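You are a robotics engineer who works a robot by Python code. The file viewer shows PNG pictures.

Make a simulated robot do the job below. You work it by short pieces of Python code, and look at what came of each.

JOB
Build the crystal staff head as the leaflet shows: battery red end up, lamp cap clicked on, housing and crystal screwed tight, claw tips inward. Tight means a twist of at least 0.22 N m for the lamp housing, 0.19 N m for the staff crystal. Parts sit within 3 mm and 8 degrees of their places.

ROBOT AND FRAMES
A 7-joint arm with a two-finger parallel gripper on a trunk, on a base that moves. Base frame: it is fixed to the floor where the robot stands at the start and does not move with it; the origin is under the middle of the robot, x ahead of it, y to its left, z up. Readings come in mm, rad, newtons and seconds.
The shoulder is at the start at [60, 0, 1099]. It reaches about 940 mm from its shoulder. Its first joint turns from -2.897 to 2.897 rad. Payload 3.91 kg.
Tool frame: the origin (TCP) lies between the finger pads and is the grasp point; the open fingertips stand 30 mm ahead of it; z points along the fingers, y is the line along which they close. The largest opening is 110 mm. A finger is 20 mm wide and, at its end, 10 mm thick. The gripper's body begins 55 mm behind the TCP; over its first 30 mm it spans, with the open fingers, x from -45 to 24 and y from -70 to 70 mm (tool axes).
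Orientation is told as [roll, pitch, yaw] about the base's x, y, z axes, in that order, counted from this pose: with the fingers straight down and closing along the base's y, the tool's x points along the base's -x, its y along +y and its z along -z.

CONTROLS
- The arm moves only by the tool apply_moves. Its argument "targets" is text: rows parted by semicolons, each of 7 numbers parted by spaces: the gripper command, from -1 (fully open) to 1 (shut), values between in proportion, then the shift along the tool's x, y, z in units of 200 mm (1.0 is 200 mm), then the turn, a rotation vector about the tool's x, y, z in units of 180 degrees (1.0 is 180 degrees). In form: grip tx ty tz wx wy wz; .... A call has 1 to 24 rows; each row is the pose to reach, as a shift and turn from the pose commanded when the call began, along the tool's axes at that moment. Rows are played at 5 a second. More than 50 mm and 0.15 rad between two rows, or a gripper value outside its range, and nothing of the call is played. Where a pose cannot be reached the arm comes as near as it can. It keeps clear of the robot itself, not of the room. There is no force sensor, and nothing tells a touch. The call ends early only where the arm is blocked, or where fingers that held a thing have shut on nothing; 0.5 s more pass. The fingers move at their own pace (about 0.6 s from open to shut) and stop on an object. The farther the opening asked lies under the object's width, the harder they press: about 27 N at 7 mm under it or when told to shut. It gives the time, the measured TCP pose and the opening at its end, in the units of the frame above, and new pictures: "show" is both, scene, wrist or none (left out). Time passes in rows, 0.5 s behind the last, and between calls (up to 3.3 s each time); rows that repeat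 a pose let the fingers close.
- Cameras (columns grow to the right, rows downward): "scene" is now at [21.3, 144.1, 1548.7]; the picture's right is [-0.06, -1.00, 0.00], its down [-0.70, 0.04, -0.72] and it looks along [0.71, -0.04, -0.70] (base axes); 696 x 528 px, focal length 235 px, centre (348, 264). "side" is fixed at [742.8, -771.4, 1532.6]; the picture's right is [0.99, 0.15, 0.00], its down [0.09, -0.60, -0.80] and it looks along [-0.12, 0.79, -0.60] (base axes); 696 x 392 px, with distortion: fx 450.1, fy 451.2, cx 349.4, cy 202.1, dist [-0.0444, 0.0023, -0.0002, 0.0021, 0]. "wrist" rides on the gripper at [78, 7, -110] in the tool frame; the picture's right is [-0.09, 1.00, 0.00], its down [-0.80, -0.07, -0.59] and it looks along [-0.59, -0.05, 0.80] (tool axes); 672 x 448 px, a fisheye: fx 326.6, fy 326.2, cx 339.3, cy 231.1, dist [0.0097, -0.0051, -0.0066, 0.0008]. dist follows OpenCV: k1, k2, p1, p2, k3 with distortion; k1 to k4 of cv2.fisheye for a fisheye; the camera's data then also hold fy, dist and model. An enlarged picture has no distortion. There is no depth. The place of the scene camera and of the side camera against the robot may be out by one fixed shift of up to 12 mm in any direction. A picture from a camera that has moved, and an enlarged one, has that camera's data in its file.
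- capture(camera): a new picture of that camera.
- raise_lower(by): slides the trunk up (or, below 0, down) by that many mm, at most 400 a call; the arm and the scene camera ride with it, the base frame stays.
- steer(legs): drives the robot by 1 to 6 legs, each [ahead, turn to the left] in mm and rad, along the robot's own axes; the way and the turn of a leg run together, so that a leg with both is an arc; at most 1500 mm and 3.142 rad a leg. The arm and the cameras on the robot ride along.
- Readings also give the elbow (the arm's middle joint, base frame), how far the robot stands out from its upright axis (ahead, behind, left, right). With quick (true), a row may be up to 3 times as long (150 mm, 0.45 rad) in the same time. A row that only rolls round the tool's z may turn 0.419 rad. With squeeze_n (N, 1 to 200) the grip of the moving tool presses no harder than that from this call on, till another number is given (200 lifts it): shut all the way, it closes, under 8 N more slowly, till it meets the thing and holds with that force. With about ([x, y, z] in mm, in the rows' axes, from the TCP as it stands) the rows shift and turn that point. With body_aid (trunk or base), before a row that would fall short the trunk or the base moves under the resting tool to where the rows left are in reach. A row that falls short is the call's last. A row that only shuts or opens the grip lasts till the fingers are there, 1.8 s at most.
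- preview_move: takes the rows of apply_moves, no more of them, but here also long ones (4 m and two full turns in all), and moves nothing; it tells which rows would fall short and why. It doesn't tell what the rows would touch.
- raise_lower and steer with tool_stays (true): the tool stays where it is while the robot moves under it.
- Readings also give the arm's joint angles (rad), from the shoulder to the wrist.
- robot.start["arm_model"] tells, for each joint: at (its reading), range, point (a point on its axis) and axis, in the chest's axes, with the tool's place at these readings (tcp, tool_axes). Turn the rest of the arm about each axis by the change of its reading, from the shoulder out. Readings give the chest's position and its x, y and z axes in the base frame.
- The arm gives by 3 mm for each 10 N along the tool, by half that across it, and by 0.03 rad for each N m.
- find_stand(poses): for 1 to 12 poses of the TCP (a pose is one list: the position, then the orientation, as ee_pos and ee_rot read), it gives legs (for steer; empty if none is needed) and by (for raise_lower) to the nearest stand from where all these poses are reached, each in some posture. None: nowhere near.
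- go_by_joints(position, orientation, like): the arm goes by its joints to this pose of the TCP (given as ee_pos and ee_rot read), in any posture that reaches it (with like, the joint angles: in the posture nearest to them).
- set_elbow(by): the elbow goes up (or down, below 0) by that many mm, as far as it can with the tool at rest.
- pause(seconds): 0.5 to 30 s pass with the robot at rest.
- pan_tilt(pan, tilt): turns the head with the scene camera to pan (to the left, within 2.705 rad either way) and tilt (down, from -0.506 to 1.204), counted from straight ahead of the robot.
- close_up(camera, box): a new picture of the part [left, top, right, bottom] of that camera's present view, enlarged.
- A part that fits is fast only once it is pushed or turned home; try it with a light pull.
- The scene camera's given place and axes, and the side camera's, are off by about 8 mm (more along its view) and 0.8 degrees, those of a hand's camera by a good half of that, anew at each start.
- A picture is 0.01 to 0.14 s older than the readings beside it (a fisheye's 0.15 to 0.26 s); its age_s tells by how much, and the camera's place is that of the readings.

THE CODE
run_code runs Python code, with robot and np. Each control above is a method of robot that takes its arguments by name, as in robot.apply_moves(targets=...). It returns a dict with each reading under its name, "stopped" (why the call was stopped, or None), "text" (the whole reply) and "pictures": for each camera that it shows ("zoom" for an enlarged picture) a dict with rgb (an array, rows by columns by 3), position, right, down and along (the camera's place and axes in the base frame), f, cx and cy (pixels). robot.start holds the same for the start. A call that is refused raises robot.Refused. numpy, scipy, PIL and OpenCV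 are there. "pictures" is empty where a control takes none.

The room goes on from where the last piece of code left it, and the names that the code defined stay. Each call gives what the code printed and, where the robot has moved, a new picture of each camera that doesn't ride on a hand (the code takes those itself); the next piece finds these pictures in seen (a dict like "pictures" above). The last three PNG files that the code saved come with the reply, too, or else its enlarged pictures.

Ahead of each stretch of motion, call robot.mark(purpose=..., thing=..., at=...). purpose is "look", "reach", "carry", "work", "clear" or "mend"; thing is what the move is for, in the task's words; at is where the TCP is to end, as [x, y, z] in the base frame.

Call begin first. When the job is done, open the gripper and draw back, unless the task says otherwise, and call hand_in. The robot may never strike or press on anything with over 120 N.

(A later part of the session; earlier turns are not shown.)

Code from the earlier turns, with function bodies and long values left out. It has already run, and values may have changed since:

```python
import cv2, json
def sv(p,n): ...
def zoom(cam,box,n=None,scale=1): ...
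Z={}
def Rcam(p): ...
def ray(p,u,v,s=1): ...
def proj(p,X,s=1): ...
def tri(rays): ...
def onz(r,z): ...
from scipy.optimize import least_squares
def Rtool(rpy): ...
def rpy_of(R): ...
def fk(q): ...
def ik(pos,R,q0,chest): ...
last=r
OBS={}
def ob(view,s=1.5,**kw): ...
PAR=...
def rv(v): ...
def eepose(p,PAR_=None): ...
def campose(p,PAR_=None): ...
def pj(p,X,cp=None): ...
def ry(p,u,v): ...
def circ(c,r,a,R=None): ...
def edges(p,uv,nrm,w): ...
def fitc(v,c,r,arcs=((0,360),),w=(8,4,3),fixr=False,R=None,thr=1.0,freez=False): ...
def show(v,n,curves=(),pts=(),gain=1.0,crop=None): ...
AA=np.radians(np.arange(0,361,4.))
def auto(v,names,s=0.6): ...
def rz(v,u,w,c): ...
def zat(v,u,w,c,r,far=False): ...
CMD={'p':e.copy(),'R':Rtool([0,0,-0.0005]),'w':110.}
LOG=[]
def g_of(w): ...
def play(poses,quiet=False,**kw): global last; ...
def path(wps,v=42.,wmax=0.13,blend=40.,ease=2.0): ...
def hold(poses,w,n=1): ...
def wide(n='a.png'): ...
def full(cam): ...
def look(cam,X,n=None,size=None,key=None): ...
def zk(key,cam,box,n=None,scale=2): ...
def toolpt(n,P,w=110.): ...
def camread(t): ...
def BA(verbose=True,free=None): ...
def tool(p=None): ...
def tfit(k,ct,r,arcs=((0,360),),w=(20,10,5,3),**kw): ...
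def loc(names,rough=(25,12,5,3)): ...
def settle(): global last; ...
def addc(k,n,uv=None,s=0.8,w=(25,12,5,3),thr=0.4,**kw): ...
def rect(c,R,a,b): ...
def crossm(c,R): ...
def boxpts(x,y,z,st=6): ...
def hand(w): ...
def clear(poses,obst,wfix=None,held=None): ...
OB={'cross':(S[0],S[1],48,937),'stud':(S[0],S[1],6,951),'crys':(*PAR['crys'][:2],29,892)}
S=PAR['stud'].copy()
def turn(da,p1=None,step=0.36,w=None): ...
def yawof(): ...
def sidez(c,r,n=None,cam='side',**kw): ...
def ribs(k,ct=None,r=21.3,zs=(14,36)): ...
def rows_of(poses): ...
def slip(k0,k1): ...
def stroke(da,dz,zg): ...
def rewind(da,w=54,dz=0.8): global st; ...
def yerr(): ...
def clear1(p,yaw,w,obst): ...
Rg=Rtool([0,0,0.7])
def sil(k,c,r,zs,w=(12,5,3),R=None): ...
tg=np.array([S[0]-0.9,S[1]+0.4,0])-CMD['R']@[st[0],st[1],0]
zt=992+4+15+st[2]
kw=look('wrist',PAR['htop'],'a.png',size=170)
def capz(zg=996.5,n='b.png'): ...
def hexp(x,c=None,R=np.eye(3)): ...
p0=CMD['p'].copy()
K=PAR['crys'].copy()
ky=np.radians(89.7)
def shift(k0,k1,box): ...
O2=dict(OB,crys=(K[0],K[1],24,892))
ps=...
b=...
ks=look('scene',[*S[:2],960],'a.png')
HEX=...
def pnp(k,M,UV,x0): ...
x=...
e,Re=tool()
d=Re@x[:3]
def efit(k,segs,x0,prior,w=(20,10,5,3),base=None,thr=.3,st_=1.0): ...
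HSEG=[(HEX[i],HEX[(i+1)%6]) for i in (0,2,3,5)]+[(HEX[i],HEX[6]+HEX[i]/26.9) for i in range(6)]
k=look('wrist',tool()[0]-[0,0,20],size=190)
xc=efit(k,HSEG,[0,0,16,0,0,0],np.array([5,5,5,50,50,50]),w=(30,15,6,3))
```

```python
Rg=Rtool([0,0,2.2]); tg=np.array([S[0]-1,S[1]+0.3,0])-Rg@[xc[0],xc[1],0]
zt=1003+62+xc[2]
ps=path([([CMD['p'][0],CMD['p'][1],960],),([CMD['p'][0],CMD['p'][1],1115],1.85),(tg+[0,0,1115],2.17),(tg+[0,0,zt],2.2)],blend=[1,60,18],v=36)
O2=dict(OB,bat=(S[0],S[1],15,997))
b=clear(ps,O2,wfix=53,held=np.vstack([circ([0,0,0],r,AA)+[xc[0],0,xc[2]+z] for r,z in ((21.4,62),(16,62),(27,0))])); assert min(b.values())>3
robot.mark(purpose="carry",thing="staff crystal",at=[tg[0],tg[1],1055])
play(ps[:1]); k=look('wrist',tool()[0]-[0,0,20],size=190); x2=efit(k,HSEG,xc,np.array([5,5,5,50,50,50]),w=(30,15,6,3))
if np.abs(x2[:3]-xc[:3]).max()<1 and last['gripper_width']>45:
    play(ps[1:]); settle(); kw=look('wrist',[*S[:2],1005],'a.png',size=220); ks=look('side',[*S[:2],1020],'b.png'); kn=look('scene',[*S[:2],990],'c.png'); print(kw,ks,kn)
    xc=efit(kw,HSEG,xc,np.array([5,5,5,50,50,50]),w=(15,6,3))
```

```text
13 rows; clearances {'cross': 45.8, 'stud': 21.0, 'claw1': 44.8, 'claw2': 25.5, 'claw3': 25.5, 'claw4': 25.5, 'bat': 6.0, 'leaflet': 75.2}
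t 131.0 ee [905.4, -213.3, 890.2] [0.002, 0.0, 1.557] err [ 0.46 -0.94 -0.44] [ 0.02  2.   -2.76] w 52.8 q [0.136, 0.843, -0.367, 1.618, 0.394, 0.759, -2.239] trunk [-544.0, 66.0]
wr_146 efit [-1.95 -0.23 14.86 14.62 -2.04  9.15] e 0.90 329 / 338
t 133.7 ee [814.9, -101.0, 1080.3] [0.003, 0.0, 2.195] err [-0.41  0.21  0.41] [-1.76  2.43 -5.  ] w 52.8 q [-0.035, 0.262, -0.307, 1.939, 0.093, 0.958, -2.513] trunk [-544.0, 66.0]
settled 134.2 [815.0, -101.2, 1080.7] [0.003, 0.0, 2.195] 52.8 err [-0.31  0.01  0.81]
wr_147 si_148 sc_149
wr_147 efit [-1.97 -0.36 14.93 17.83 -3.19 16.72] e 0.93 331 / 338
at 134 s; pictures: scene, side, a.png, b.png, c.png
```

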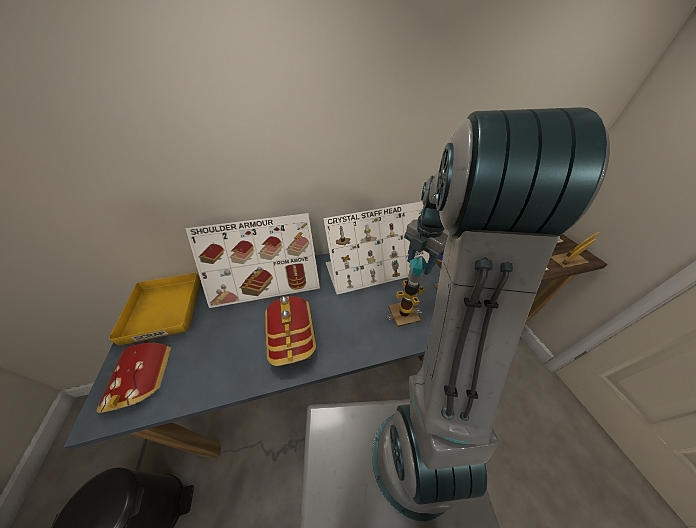

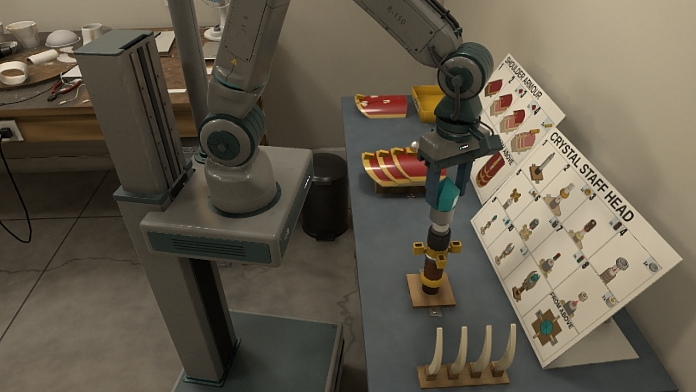

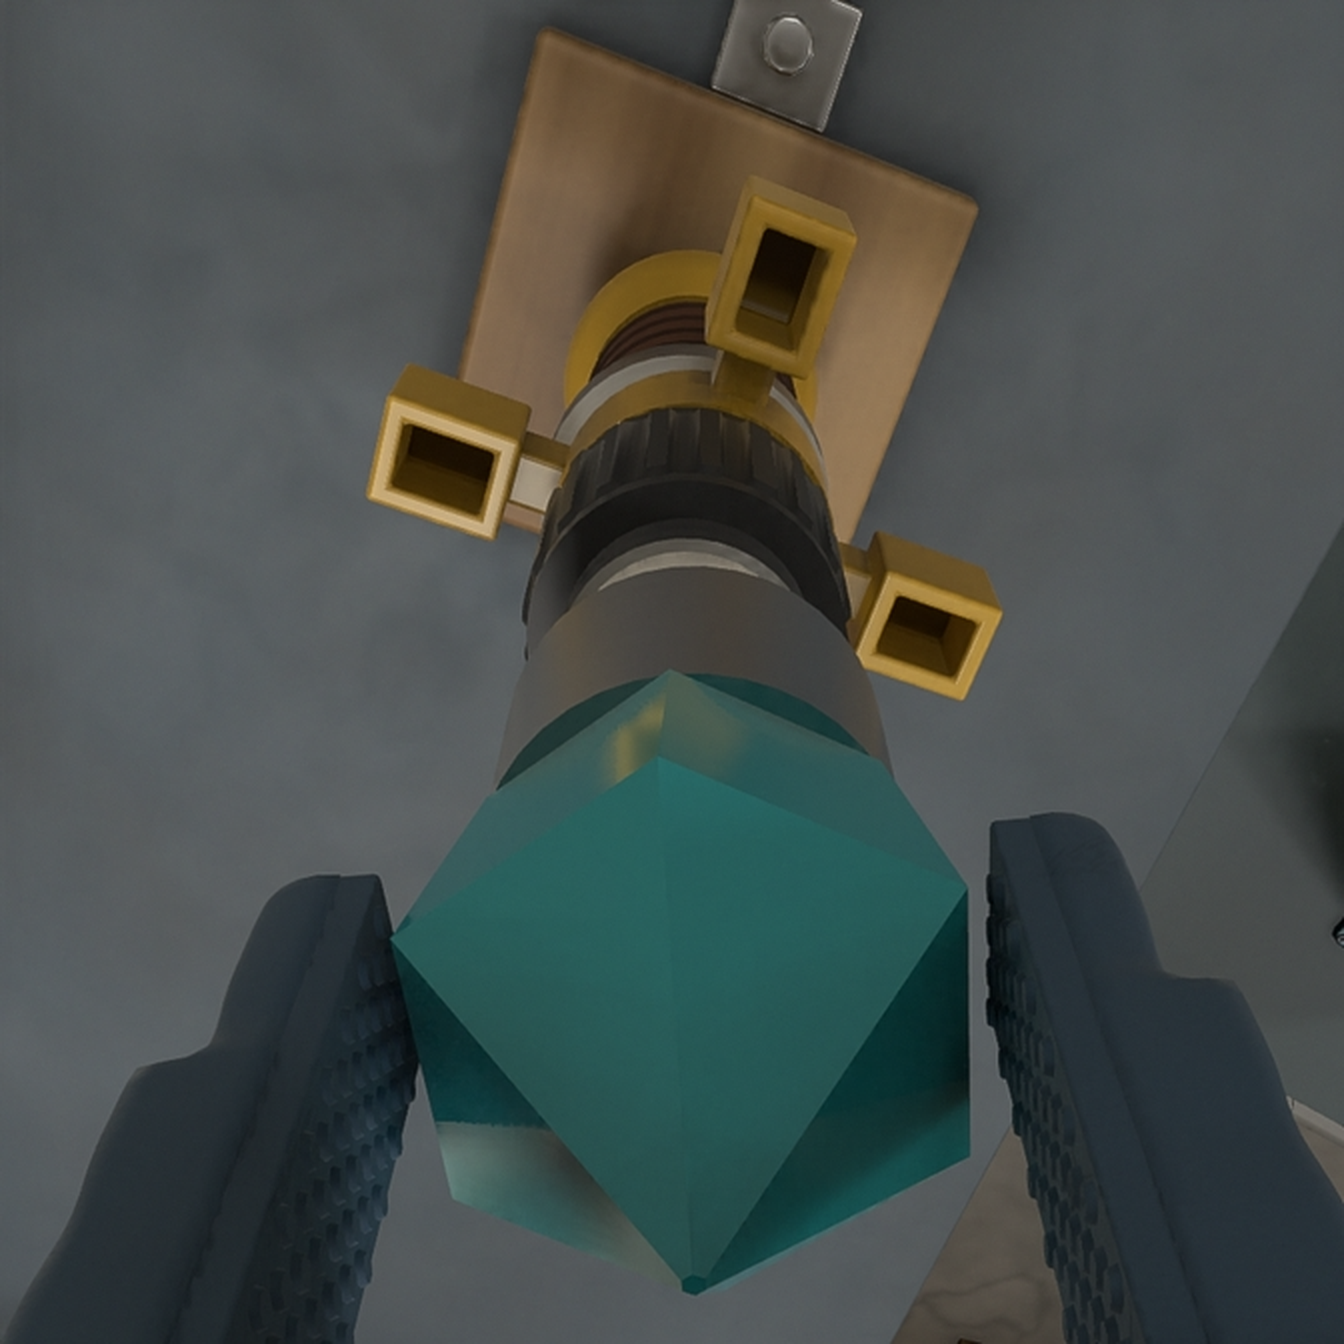

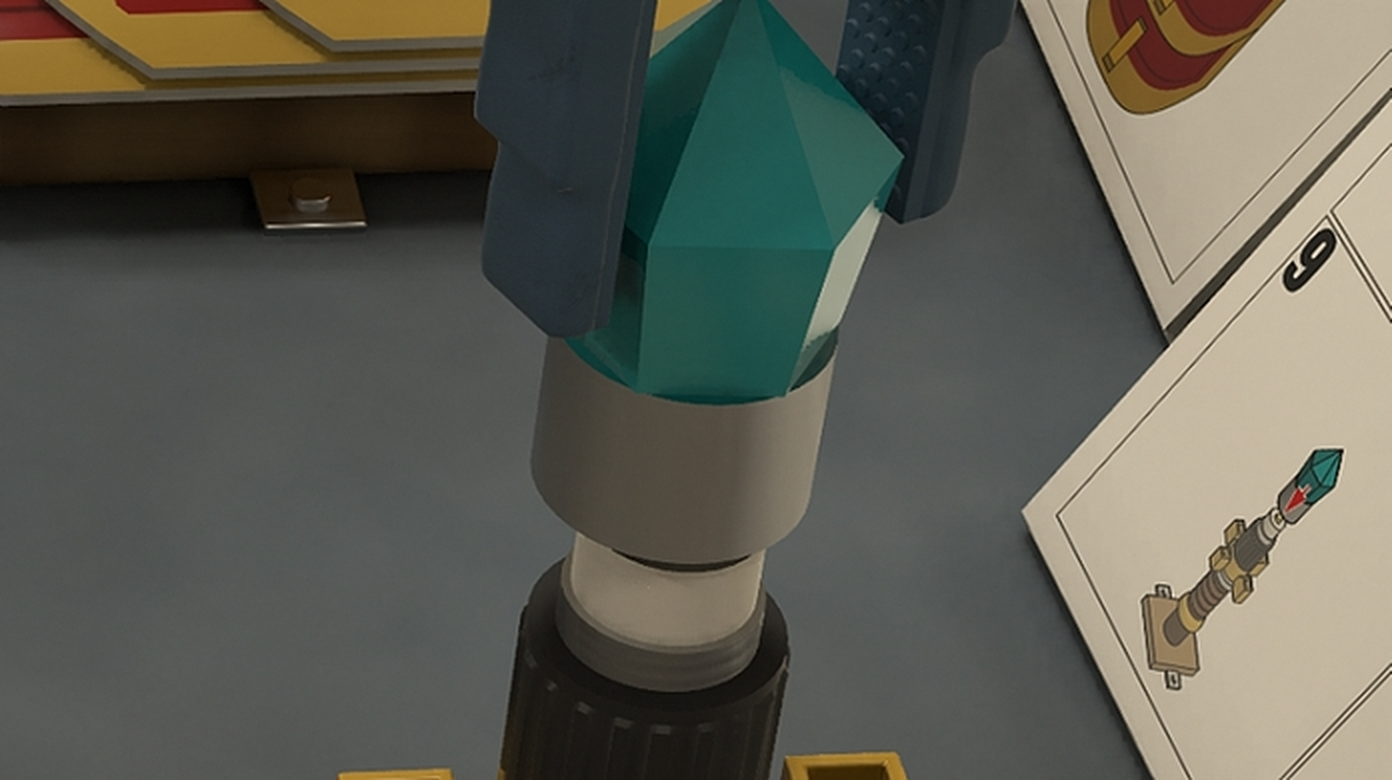

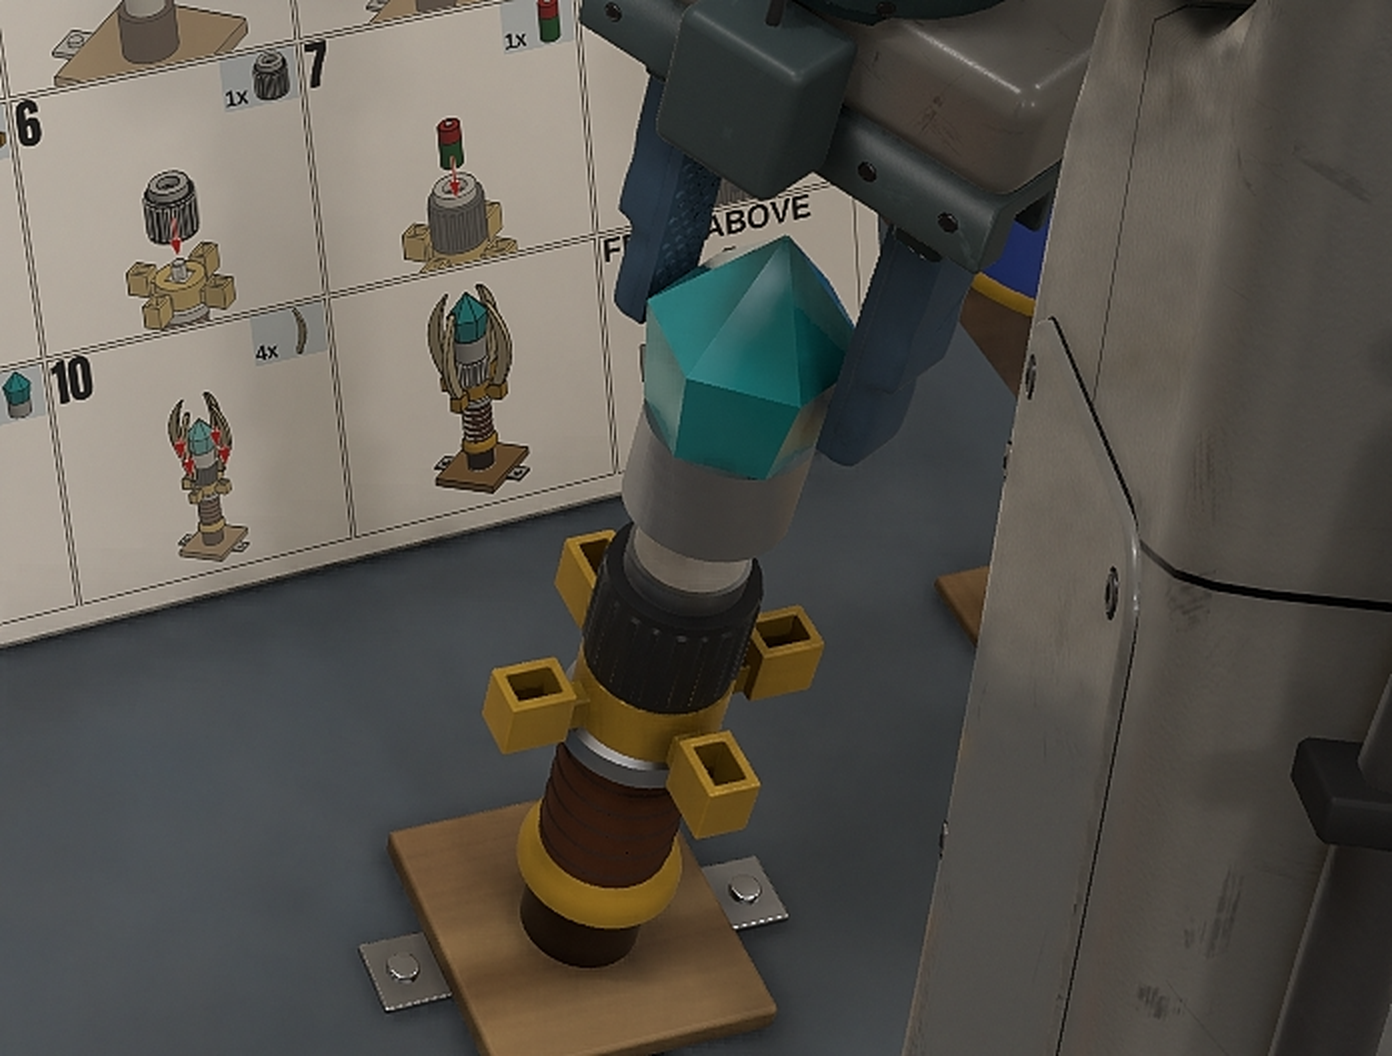

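```python
ob('sc_149',scrL=(403,966),scrR=(745,888),tabL1=(387,1009),tabL2=(359,944),tabR1=(788,917),tabR2=(755,857),kL=(533,682),kN=(722,760),kR=(784,628),tip1=(786,237))
ob('si_143',kN=(425,676),kP=(874,660)); ob('si_119',kN=(453,523),kR=(725,680))
ob('wr_147',2,kR=(783,287),kP=(440,469),kN=(925,637),scrR=(788,46),tabR1=(861,10),tip1=(693,1285))
k2=look('side',[*S[:2],1085],'a.png'); print(k2)
BA(['kL','kN','kR','kP','tip1','stud','htop',('ee',134.2),'wrist']); S=PAR['stud'].copy(); H=PAR['htop']
a=sil('si_148',H,21.4,np.arange(1005,1011,.5)); a2=sil('si_148',H,21.4,np.arange(1026,1031,.5)); sil('si_148',H,14.53,np.arange(984,988,.5),w=(4,3))
b=sil('sc_149',H,21.4,np.arange(1005,1011,.5),w=(8,4,3)); b2=sil('sc_149',H,21.4,np.arange(1026,1031,.5),w=(8,4,3)); sil('sc_149',H,21.4,np.arange(945,965,1),w=(5,3))
c=sil('wr_147',H,21.4,np.arange(1005,1011,.5)); sil('wr_147',H,21.4,np.arange(1026,1031,.5))
print(np.linalg.lstsq(np.array([a[0],b[0],c[0]]),[a[1],b[1],c[1]],rcond=None)[:2], PAR['tip1']-H)
e,Re=tool(); print(e-CMD['p'],e+Re@xc[:3]-H)
```

```text
si_150
cost 103.1 793 294
wrist [-0.5   1.74  3.97 -2.52  2.71  5.09] +- [0.17 0.13 0.37 0.68 0.68 0.65]
stud [815.46 -99.88 950.6 ] +- [0.17 0.15 0.37]
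htop [815.46 -99.8  981.42] +- [0.19 0.28 0.45]
('ee', 134.2) [-0.36  0.16 -0.08  0.1   0.82  0.92] +- [0.29 0.31 0.54 0.94 0.98 1.08]
tip1 [ 813.36  -99.44 1095.74] +- [0.36 0.48 0.61]
kN [ 778.65 -107.73  938.59] +- [0.21 0.34 0.5 ]
kR [ 822.36 -137.11  937.85] +- [0.25 0.32 0.54]
kL [ 7897.42 -3052.93 -8239.46] +- [15.15 18.59 12.69]
kP [851.15 -92.98 938.2 ] +- [0.27 0.55 0.75]
si_148 dir [-0.99  0.12] offset 1.81 radius 21.47
si_148 dir [-0.99  0.12] offset 1.02 radius 20.66
si_148 dir [-0.99  0.12] offset 0.05 radius 14.59
sc_149 dir [0.44 0.9 ] offset -0.29 radius 21.62
sc_149 dir [0.44 0.9 ] offset -0.38 radius 21.53
sc_149 dir [0.44 0.9 ] offset -0.19 radius 21.35
wr_147 dir [-0.88 -0.48] offset 1.19 radius 21.50
wr_147 dir [-0.88 -0.48] offset -0.67 radius 21.49
(array([-1.73,  0.56]), array([0.01])) [ -2.09   0.36 114.32]
[-0.67  0.17  0.73] [-1.73  0.54 84.27]
at 134 s; pictures: a.png
```

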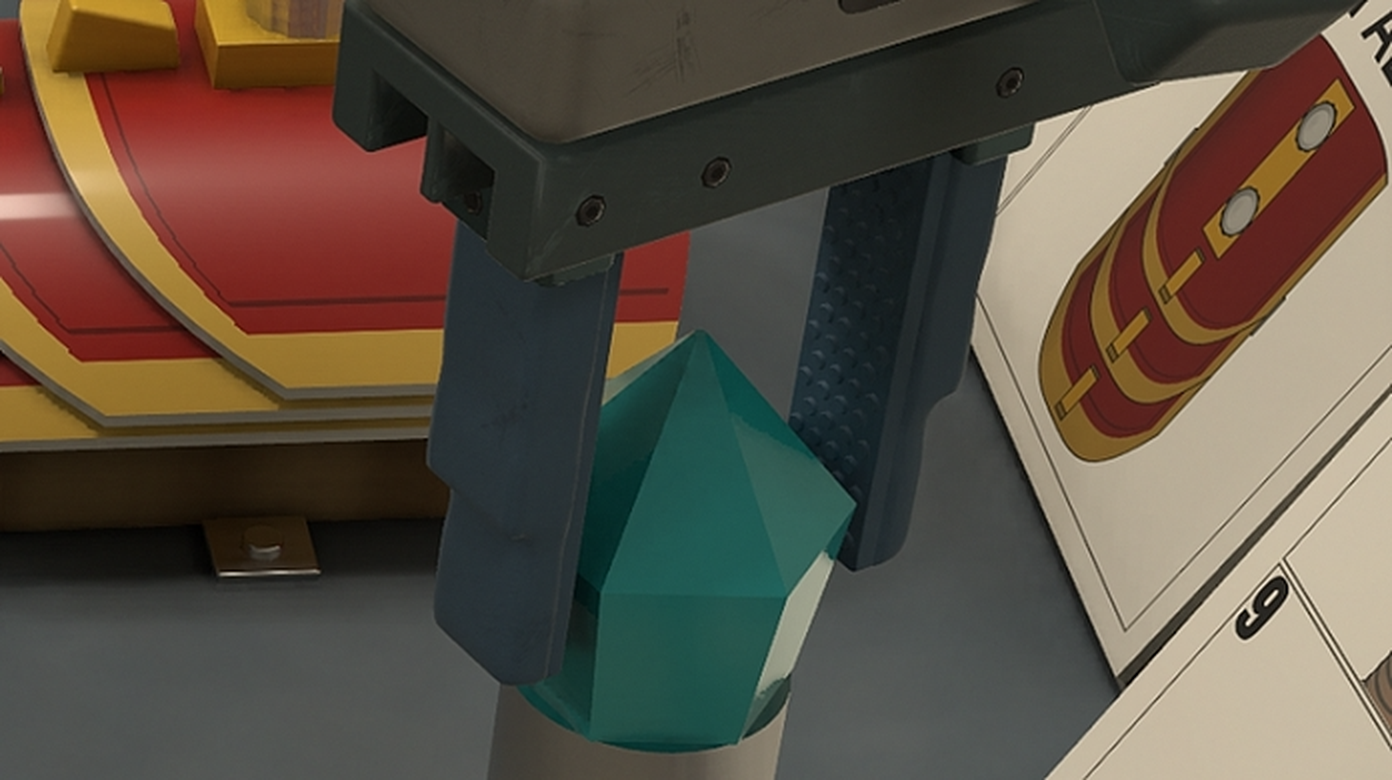

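```python
del OBS[('sc_149','kL')], PAR['kL']; ob('si_150',tip1=(700,334))
p0=CMD['p']+[1.75,-0.65,0]
play(path([(p0-[0,0,3.5],),(p0-[0,0,19.5],)],v=6,blend=1))
k=look('side',[*S[:2],1000]); a=sil(k,H,21.45,np.arange(987,995,.5),w=(8,4,3)); k=look('scene',[*S[:2],990]); b=sil(k,H,21.45,np.arange(987,995,.5),w=(8,4,3)); b0=sil(k,H,21.4,np.arange(945,965,1),w=(8,4,3))
d=np.linalg.solve([a[0],b[0]],[a[1],b[1]-b0[1]]); print(d)
def tipz(zg,n=None):
    k=look('side',[*S[:2],zg-30],n); R=Rtool(last['ee_rot']); o=campose(Z[k])[0]; az=R.T@(o-[*S[:2],0]); az=np.arctan2(az[1],az[0]); an=np.radians(60)*np.arange(6)+xc[5]/1000
    vis=[i for i in range(6) if np.cos(an[i]-az)>0.3]; vis2=[i for i in range(6) if np.cos(an[i]+.52-az)>0.3]
    x=efit(k,[(HEX[i],HEX[(i+1)%6]) for i in vis2]+[(HEX[i],HEX[6]+HEX[i]/26.9) for i in vis],[0,0,0,0,0,xc[5]],np.array([.02,.02,5,.1,.1,50]),w=(15,8,4,3),base=(np.array([*S[:2],zg-30.3]),R),thr=.2); print('tip z',zg-x[2]); return zg-x[2]
if np.abs(d).max()<1.2:
    p0=CMD['p']-[d[0],d[1],0]; play(path([(p0-[0,0,1.5],),(p0-[0,0,10],)],v=3.5,blend=.5)); settle()
    tipz(1069,'b.png'); kw=look('wrist',tool()[0]-[0,0,20],size=190); xc=efit(kw,HSEG,xc,np.array([5,5,5,50,50,50]),w=(15,6,3)); look('side',[*S[:2],985],'a.png')
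```

```text
t 135.8 ee [818.3, -101.8, 1062.1] [0.003, 0.0, 2.195] err [1.24 0.06 1.71] [-1.76  2.43 -5.  ] w 52.8 q [-0.059, 0.3, -0.34, 1.955, 0.122, 0.909, -2.538] trunk [-544.0, 66.0]
si_151 dir [-0.99  0.12] offset -1.56 radius 21.51
sc_152 dir [0.44 0.9 ] offset 0.67 radius 21.47
sc_152 dir [0.44 0.9 ] offset -0.17 radius 21.39
[1.59 0.16]
at 136 s; pictures: scene, side, 341_zoom.png, 343_zoom.png
```

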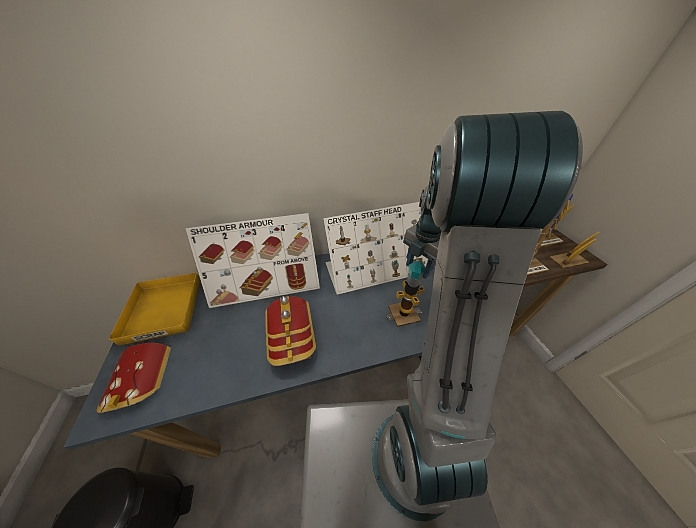

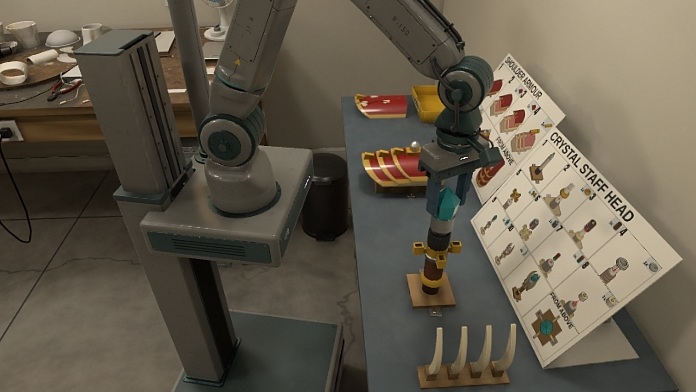

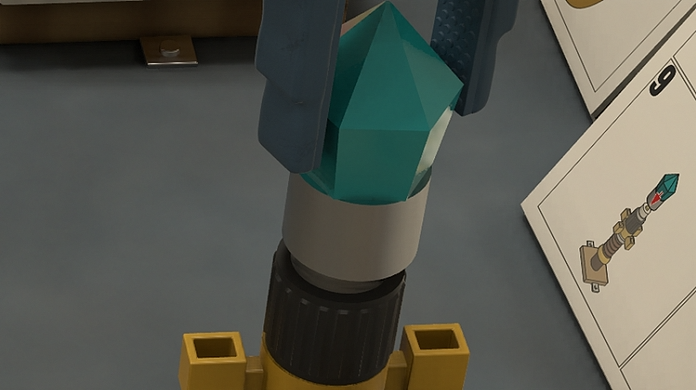

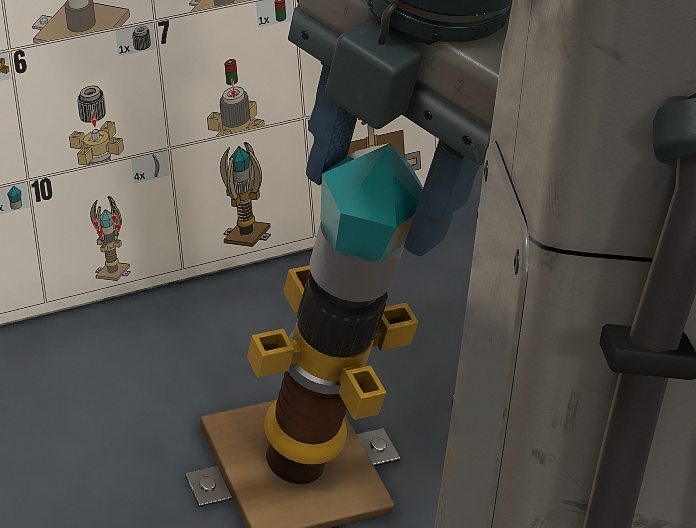

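```python
def coff(z0):
    k=look('side',[*S[:2],1000]); a=sil(k,H,21.45,np.arange(z0+2,z0+10,.5),w=(10,4,3)); k=look('scene',[*S[:2],990]); b=sil(k,H,21.45,np.arange(z0+2,z0+10,.5),w=(8,4,3)); b0=sil(k,H,21.4,np.arange(945,965,1),w=(8,4,3))
    d=np.linalg.solve([a[0],b[0]],[a[1],b[1]-b0[1]]); print('offset',d); return d
play(path([(CMD['p']+[-1.4,-0.15,-1.8],)])); d=coff(984)
if np.abs(d).max()<0.9:
    p0=CMD['p']-[d[0],d[1],0]; play(path([(p0-[0,0,1],),(p0-[0,0,8.5],)],v=3.5,blend=.5)); settle()
    tipz(1069,'b.png'); kw=look('wrist',tool()[0]-[0,0,20],size=190); xc=efit(kw,HSEG,xc,np.array([5,5,5,50,50,50]),w=(15,6,3)); look('side',[*S[:2],985],'a.png'); coff(980)
```

```text
t 136.3 ee [817.0, -102.6, 1058.2] [0.003, 0.0, 2.195] err [ 1.34 -0.59 -0.39] [-1.76  2.43 -5.  ] w 52.8 q [-0.058, 0.3, -0.339, 1.96, 0.122, 0.904, -2.541] trunk [-544.0, 66.0]
si_153 dir [-0.99  0.12] offset -0.33 radius 21.52
sc_154 dir [0.44 0.9 ] offset -0.43 radius 21.49
sc_154 dir [0.44 0.9 ] offset -0.17 radius 21.36
offset [ 0.29 -0.43]
t 137.5 ee [816.4, -101.6, 1057.4] [0.003, 0.002, 2.195] err [ 1.03 -0.02  7.31] [-3.38  1.26 -5.  ] w 52.8 q [-0.056, 0.304, -0.337, 1.963, 0.124, 0.895, -2.541] trunk [-544.0, 66.0]
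settled 138.0 [816.4, -101.6, 1057.4] [0.003, 0.002, 2.195] 52.8 err [ 1.03 -0.02  7.31]
si_155 efit [-0.03  0.2  -2.86  0.01  0.01 -0.5 ] e 0.31 156 / 156
tip z 1071.8574702686674
wr_156 efit [-1.97 -0.24 15.05 12.78 -1.16  8.4 ] e 1.01 335 / 338
si_158 dir [-0.99  0.12] offset -0.02 radius 21.50
sc_159 dir [0.44 0.9 ] offset -0.09 radius 21.41
sc_159 dir [0.44 0.9 ] offset -0.22 radius 21.51
offset [0.04 0.13]
at 138 s; pictures: scene, side, b.png, a.png
```

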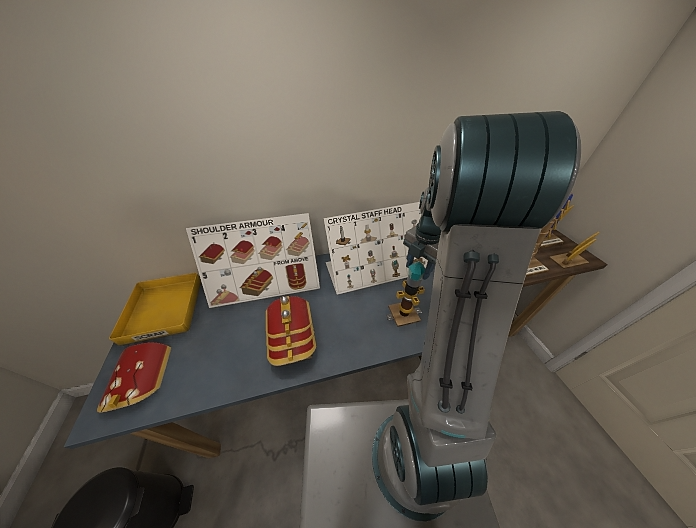

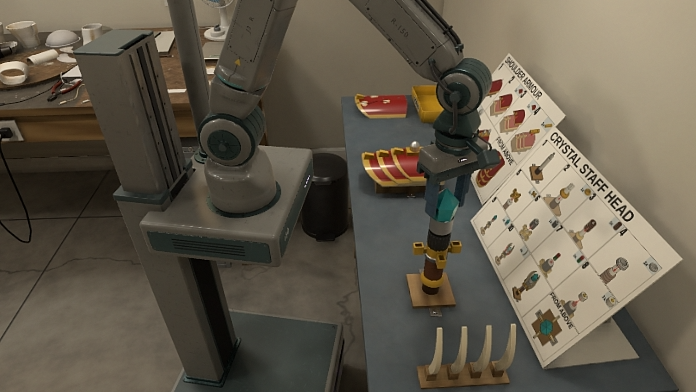

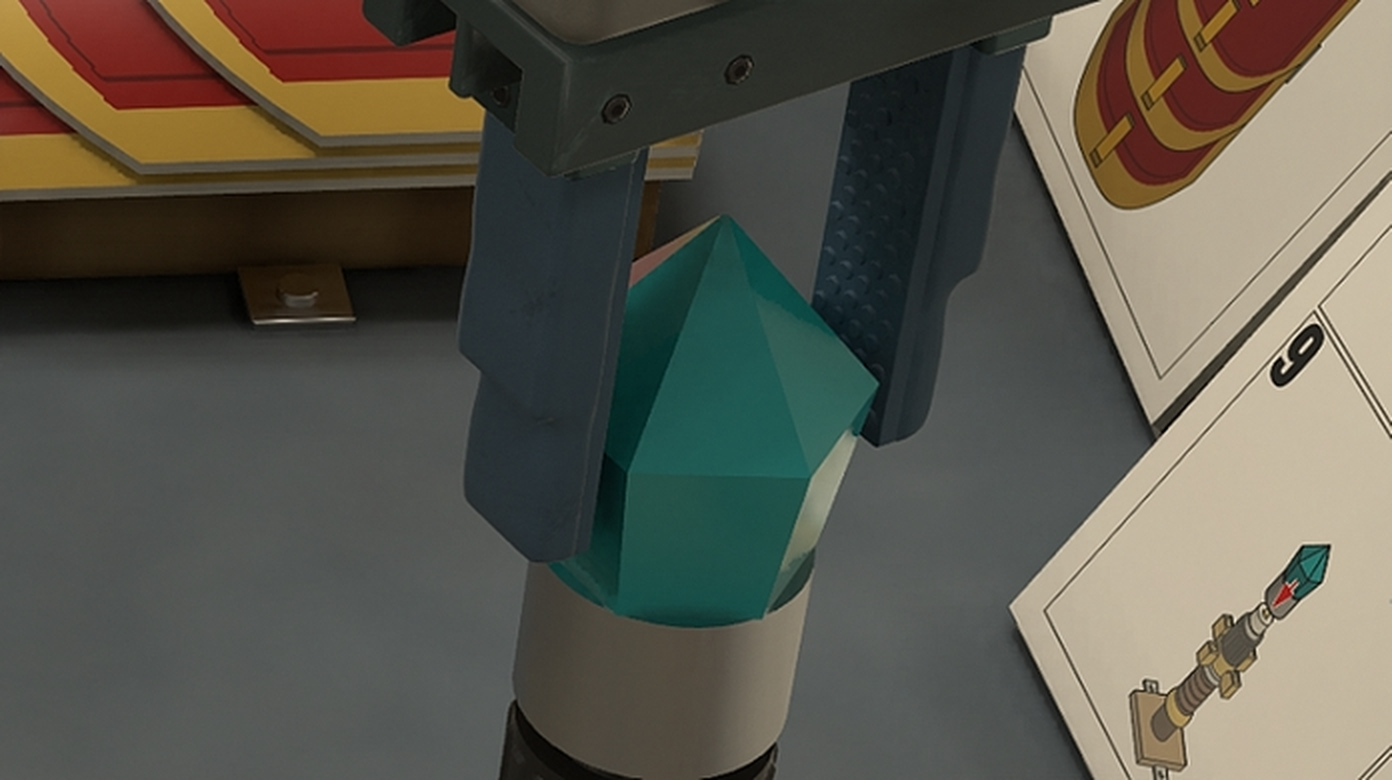

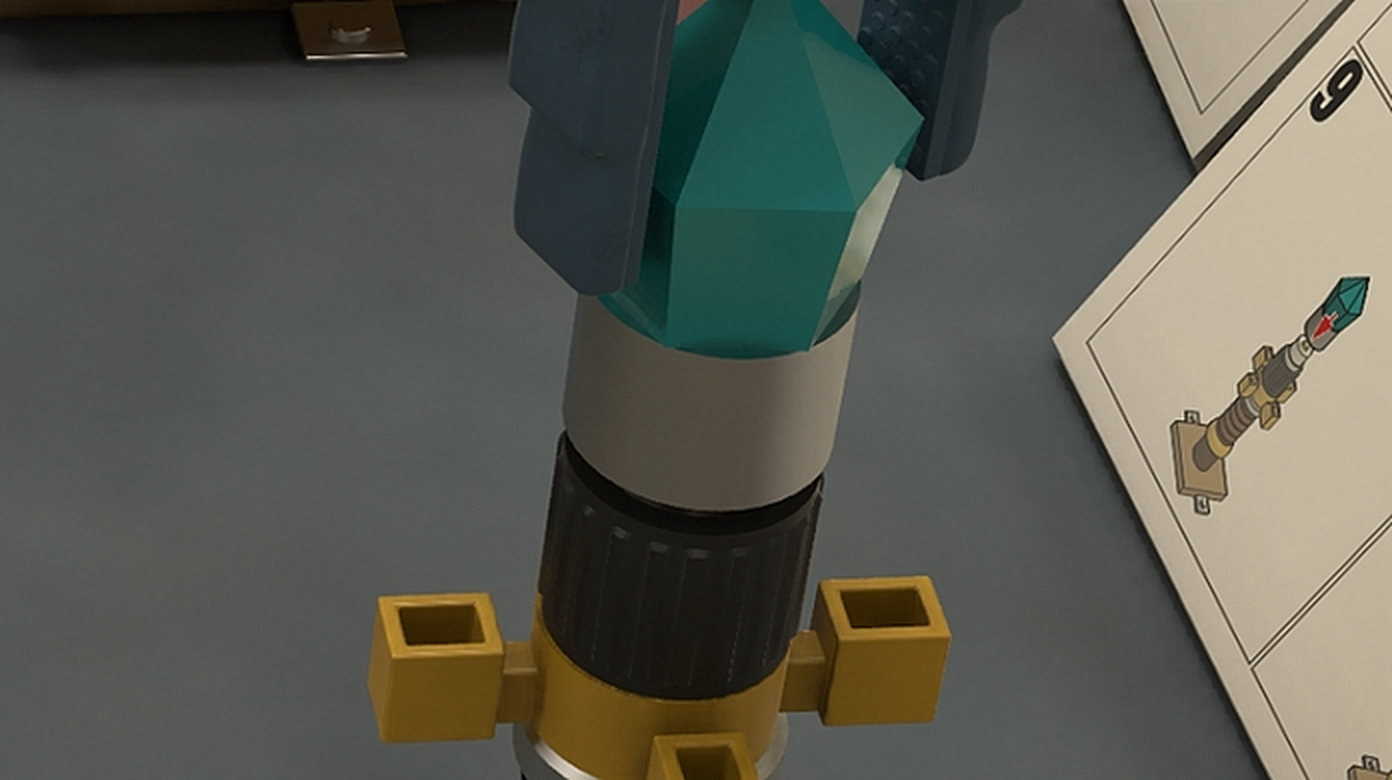

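```python
def turn2(da,dz,a0,a1=None,**kw):
    ps=turn(da,CMD['p']+[0,0,dz],**kw); a0=np.array([a0,0,0.]); a1=a0 if a1 is None else np.array([a1,0,0.]); A=CMD['R']@a0; n=len(ps)
    return [(p+A-R@(a0+(a1-a0)*(i+1)/n),R,w) for i,(p,R,w) in enumerate(ps)]
def cfit(n=None):
    global xc
    kw=look('wrist',tool()[0]-[0,0,20],n,size=190); x0=xc.copy(); xc=efit(kw,HSEG6,xc,np.array([3,1,3,5,5,50]),w=(20,10,5,3)); print('slip deg %.2f'%np.degrees((xc[5]-x0[5])/1000)); return np.degrees((xc[5]-x0[5])/1000)
HSEG6=[(HEX[i],HEX[(i+1)%6]) for i in range(6)]+[(HEX[i],HEX[6]+HEX[i]/26.9) for i in range(6)]
robot.mark(purpose="work",thing="staff crystal",at=[S[0],S[1],1052])
ps=turn2(-np.pi,3.5,xc[0]); z0=CMD['p'][2]
ps=[(np.array([p[0],p[1],z0+min(4.3*(i+1)/2,4.5-(i+1)/len(ps))]),R,w) for i,(p,R,w) in enumerate(ps)]
play(ps); za=tipz(1071); s_=cfit()
if abs(s_)<1 and za<1071.6:
    play(turn2(-2.95,-1.0,xc[0])); tipz(1070); cfit('b.png')
look('side',[*S[:2],1000],'a.png');
```

```text
Traceback (most recent call last):
  File "code70", line 12, in <module>
    play(ps); za=tipz(1071); s_=cfit()
    ~~~~^^^^
  File "code16", line 16, in play
    last=robot.apply_moves(targets=rows_of(ch),**kw)
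Refused: row 1 steps farther than a row can; nothing moved
at 138 s; pictures: scene, side
```

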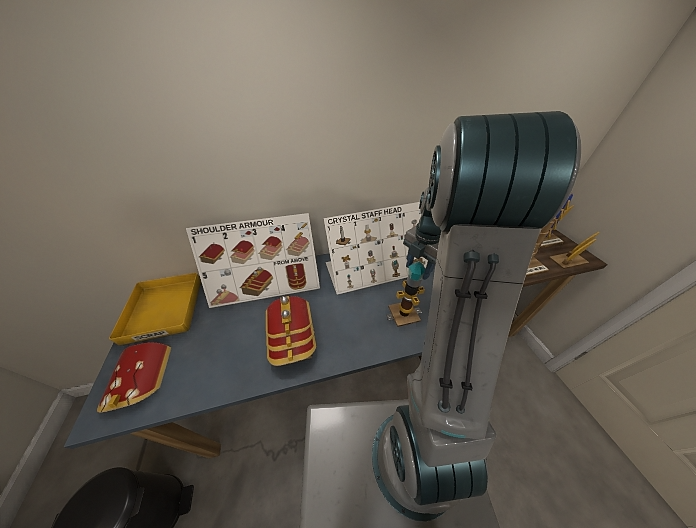

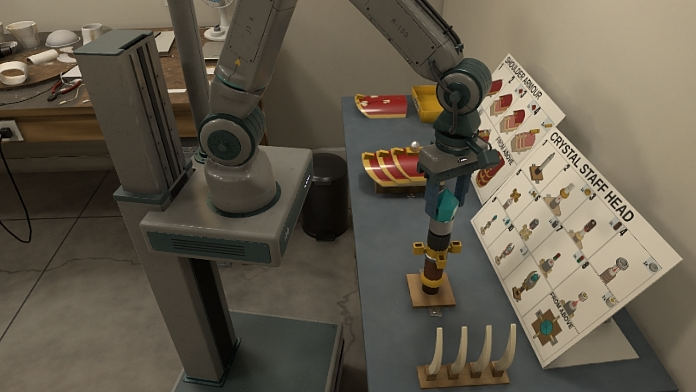

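```python
def chain(*fs):
    sv_=dict(CMD); out=[]
    for f in fs:
        ps=f(); out+=ps; CMD.update(p=ps[-1][0],R=ps[-1][1],w=ps[-1][2])
    CMD.update(sv_); return out
ps=chain(lambda:turn2(-0.11,4.4,xc[0]),lambda:turn2(-np.pi+0.11,-0.9,xc[0]))
play(ps); za=tipz(1071); s_=cfit()
if abs(s_)<1 and za<1071.6:
    play(turn2(-2.95,-1.0,xc[0])); tipz(1070); cfit('b.png')
look('side',[*S[:2],1000],'a.png');
```

```text
t 140.7 ee [815.5, -98.6, 1056.0] [0.005, 0.0, -0.949] err [ 2.45 -0.2   2.41] [ 2.93 -4.05 -7.41] w 52.8 q [-0.583, 0.449, -1.004, 1.981, 0.468, 0.958, 0.293] trunk [-544.0, 66.0]
si_160 efit [-0.    0.    0.55 -0.   -0.   -1.54] e 0.22 155 / 156
tip z 1070.454191583439
wr_161 efit [-1.88  0.02 14.75  6.08 -8.82 -1.  ] e 0.60 386 / 390
slip deg -0.54
t 143.0 ee [817.7, -101.2, 1053.8] [0.002, 0.001, 2.388] err [2.16 0.   1.21] [-2.14  0.64 -3.59] w 52.8 q [-0.792, 0.967, -1.574, 1.97, 1.004, 1.351, 2.779] trunk [-544.0, 66.0]
si_162 efit [-0.14  0.02  1.31  0.01  0.02 -7.87] e 0.42 165 / 169
tip z 1068.6904448114003
wr_163 efit [-1.9   0.01 14.84  5.49 -8.44 -1.74] e 0.62 381 / 390
slip deg -0.04
at 143 s; pictures: scene, side, b.png, a.png
```

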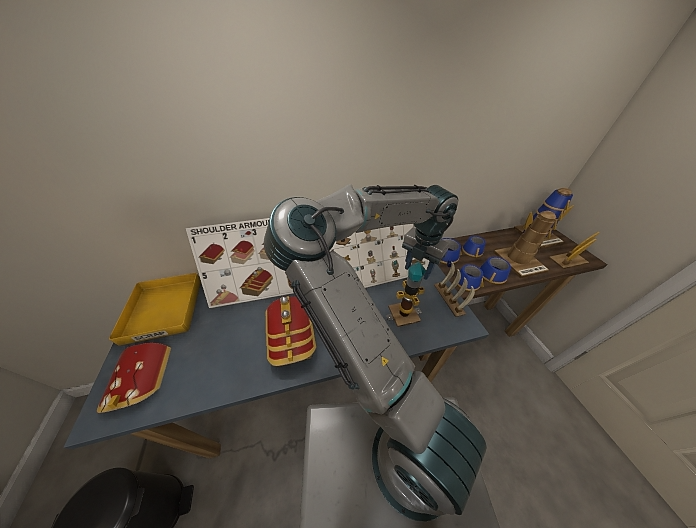

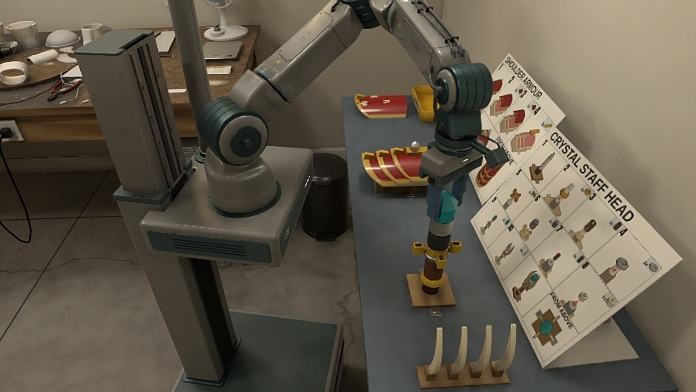

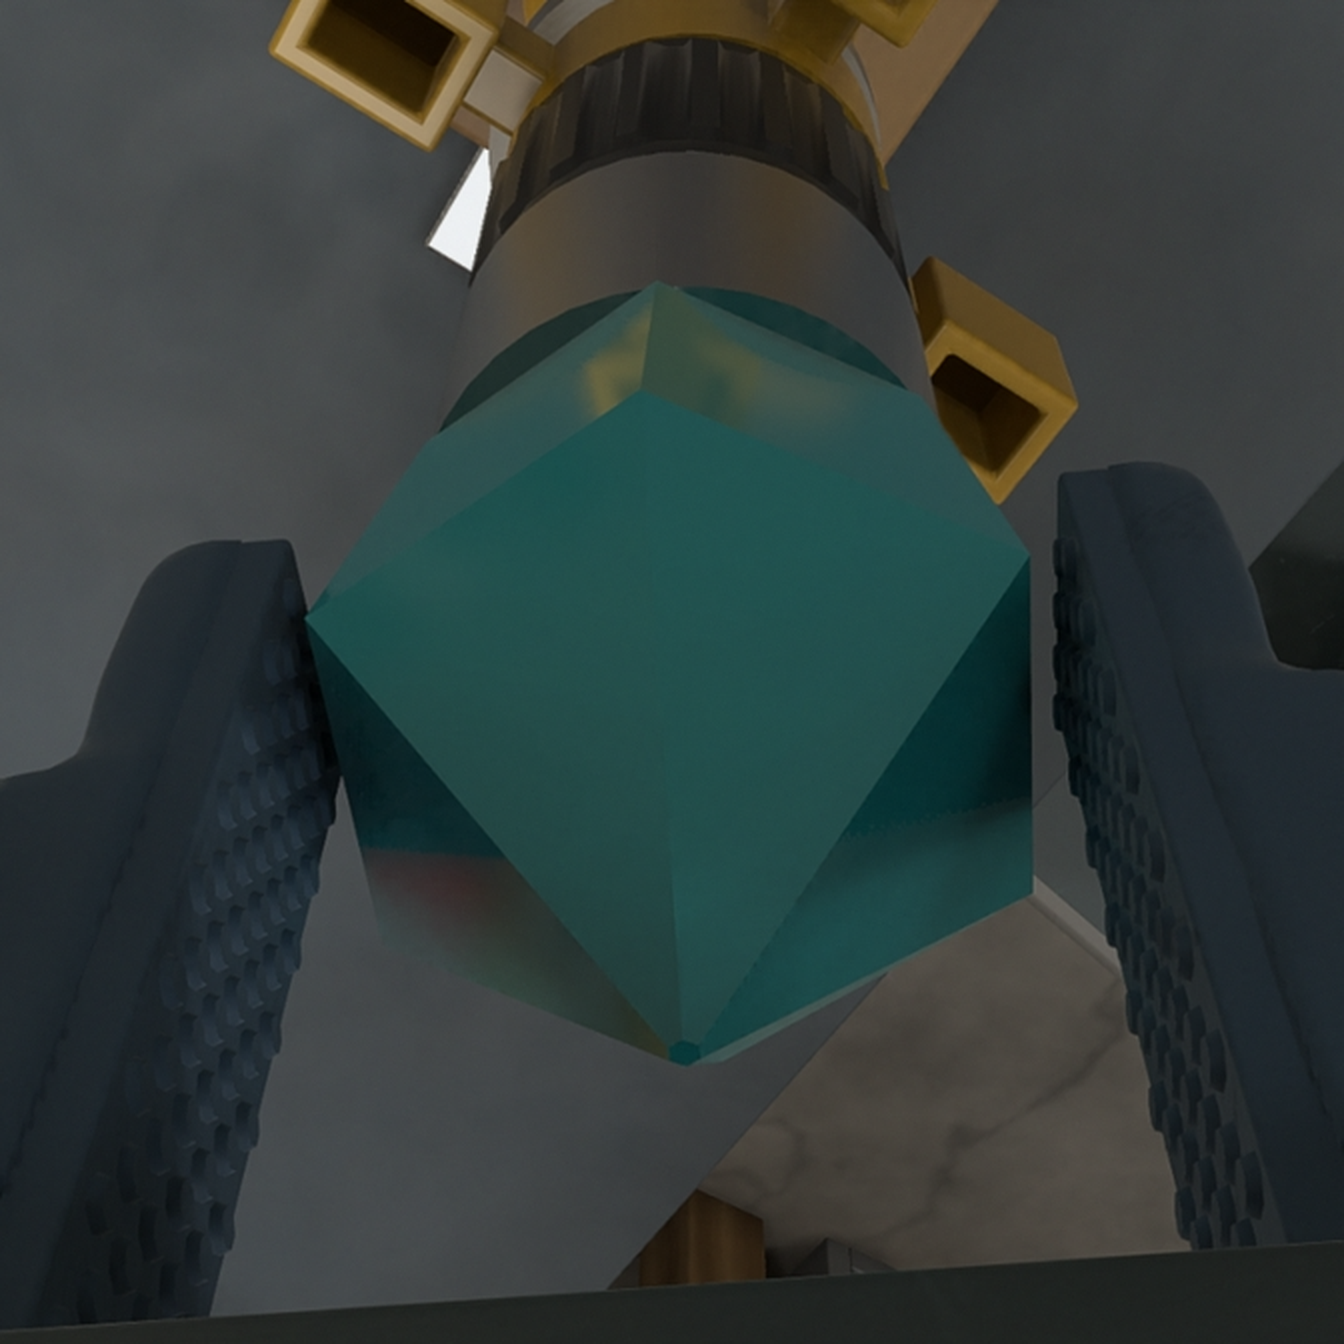

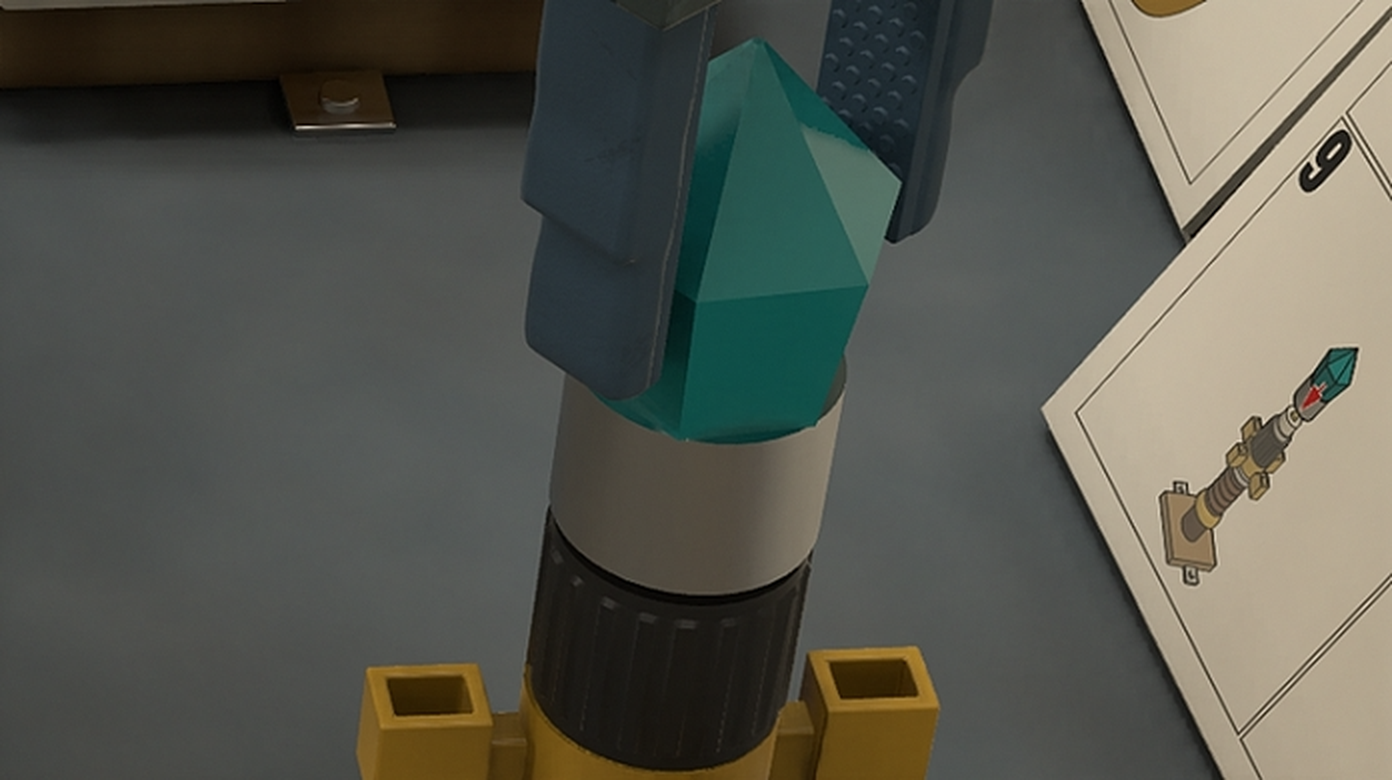

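```python
def wrap6(x): return (x+523.6)%1047.2-523.6
ps=chain(lambda:hold([],66),lambda:turn2(6.4,0.3,xc[0],0.,step=0.41),lambda:hold([],0)); pv=robot.preview_move(targets=rows_of(ps))['text']; print(len(ps),pv,ps[-1][0])
if 'every row' in pv:
    play(ps); xc[0]=0; xc[5]=wrap6(xc[5]+6400); cfit()
    play(turn2(-5.6,-3.8,xc[0]*0.5)); tipz(1066); cfit('b.png'); look('side',[*S[:2],1000],'a.png')
```

```text
19 every row is in reach [ 814.15  -99.91 1052.89]
t 148.1 ee [814.4, -99.7, 1053.0] [0.004, -0.001, 2.509] err [0.25 0.21 0.11] [-2.63  3.17  0.59] w 52.2 q [0.002, 0.297, -0.264, 1.976, 0.096, 0.883, -2.826] trunk [-544.0, 66.0]
wr_165 efit [  0.84   0.05  14.18   4.37  -4.66 118.95] e 0.53 389 / 390
slip deg 0.22
t 151.9 ee [815.4, -100.9, 1051.1] [0.005, 0.003, -3.094] err [ 1.33 -0.72  2.01] [-4.85 -3.24 -2.41] w 52.2 q [-0.792, 0.824, -1.461, 1.986, 0.892, 1.211, 2.066] trunk [-544.0, 66.0]
si_166 efit [ -0.13  -0.    -0.32  -0.     0.01 118.43] e 0.53 150 / 156
tip z 1066.3203236682432
wr_167 efit [  0.89  -0.    14.13   5.81  -6.8  123.22] e 0.59 389 / 390
slip deg 0.24
at 152 s; pictures: scene, side, b.png, a.png
```

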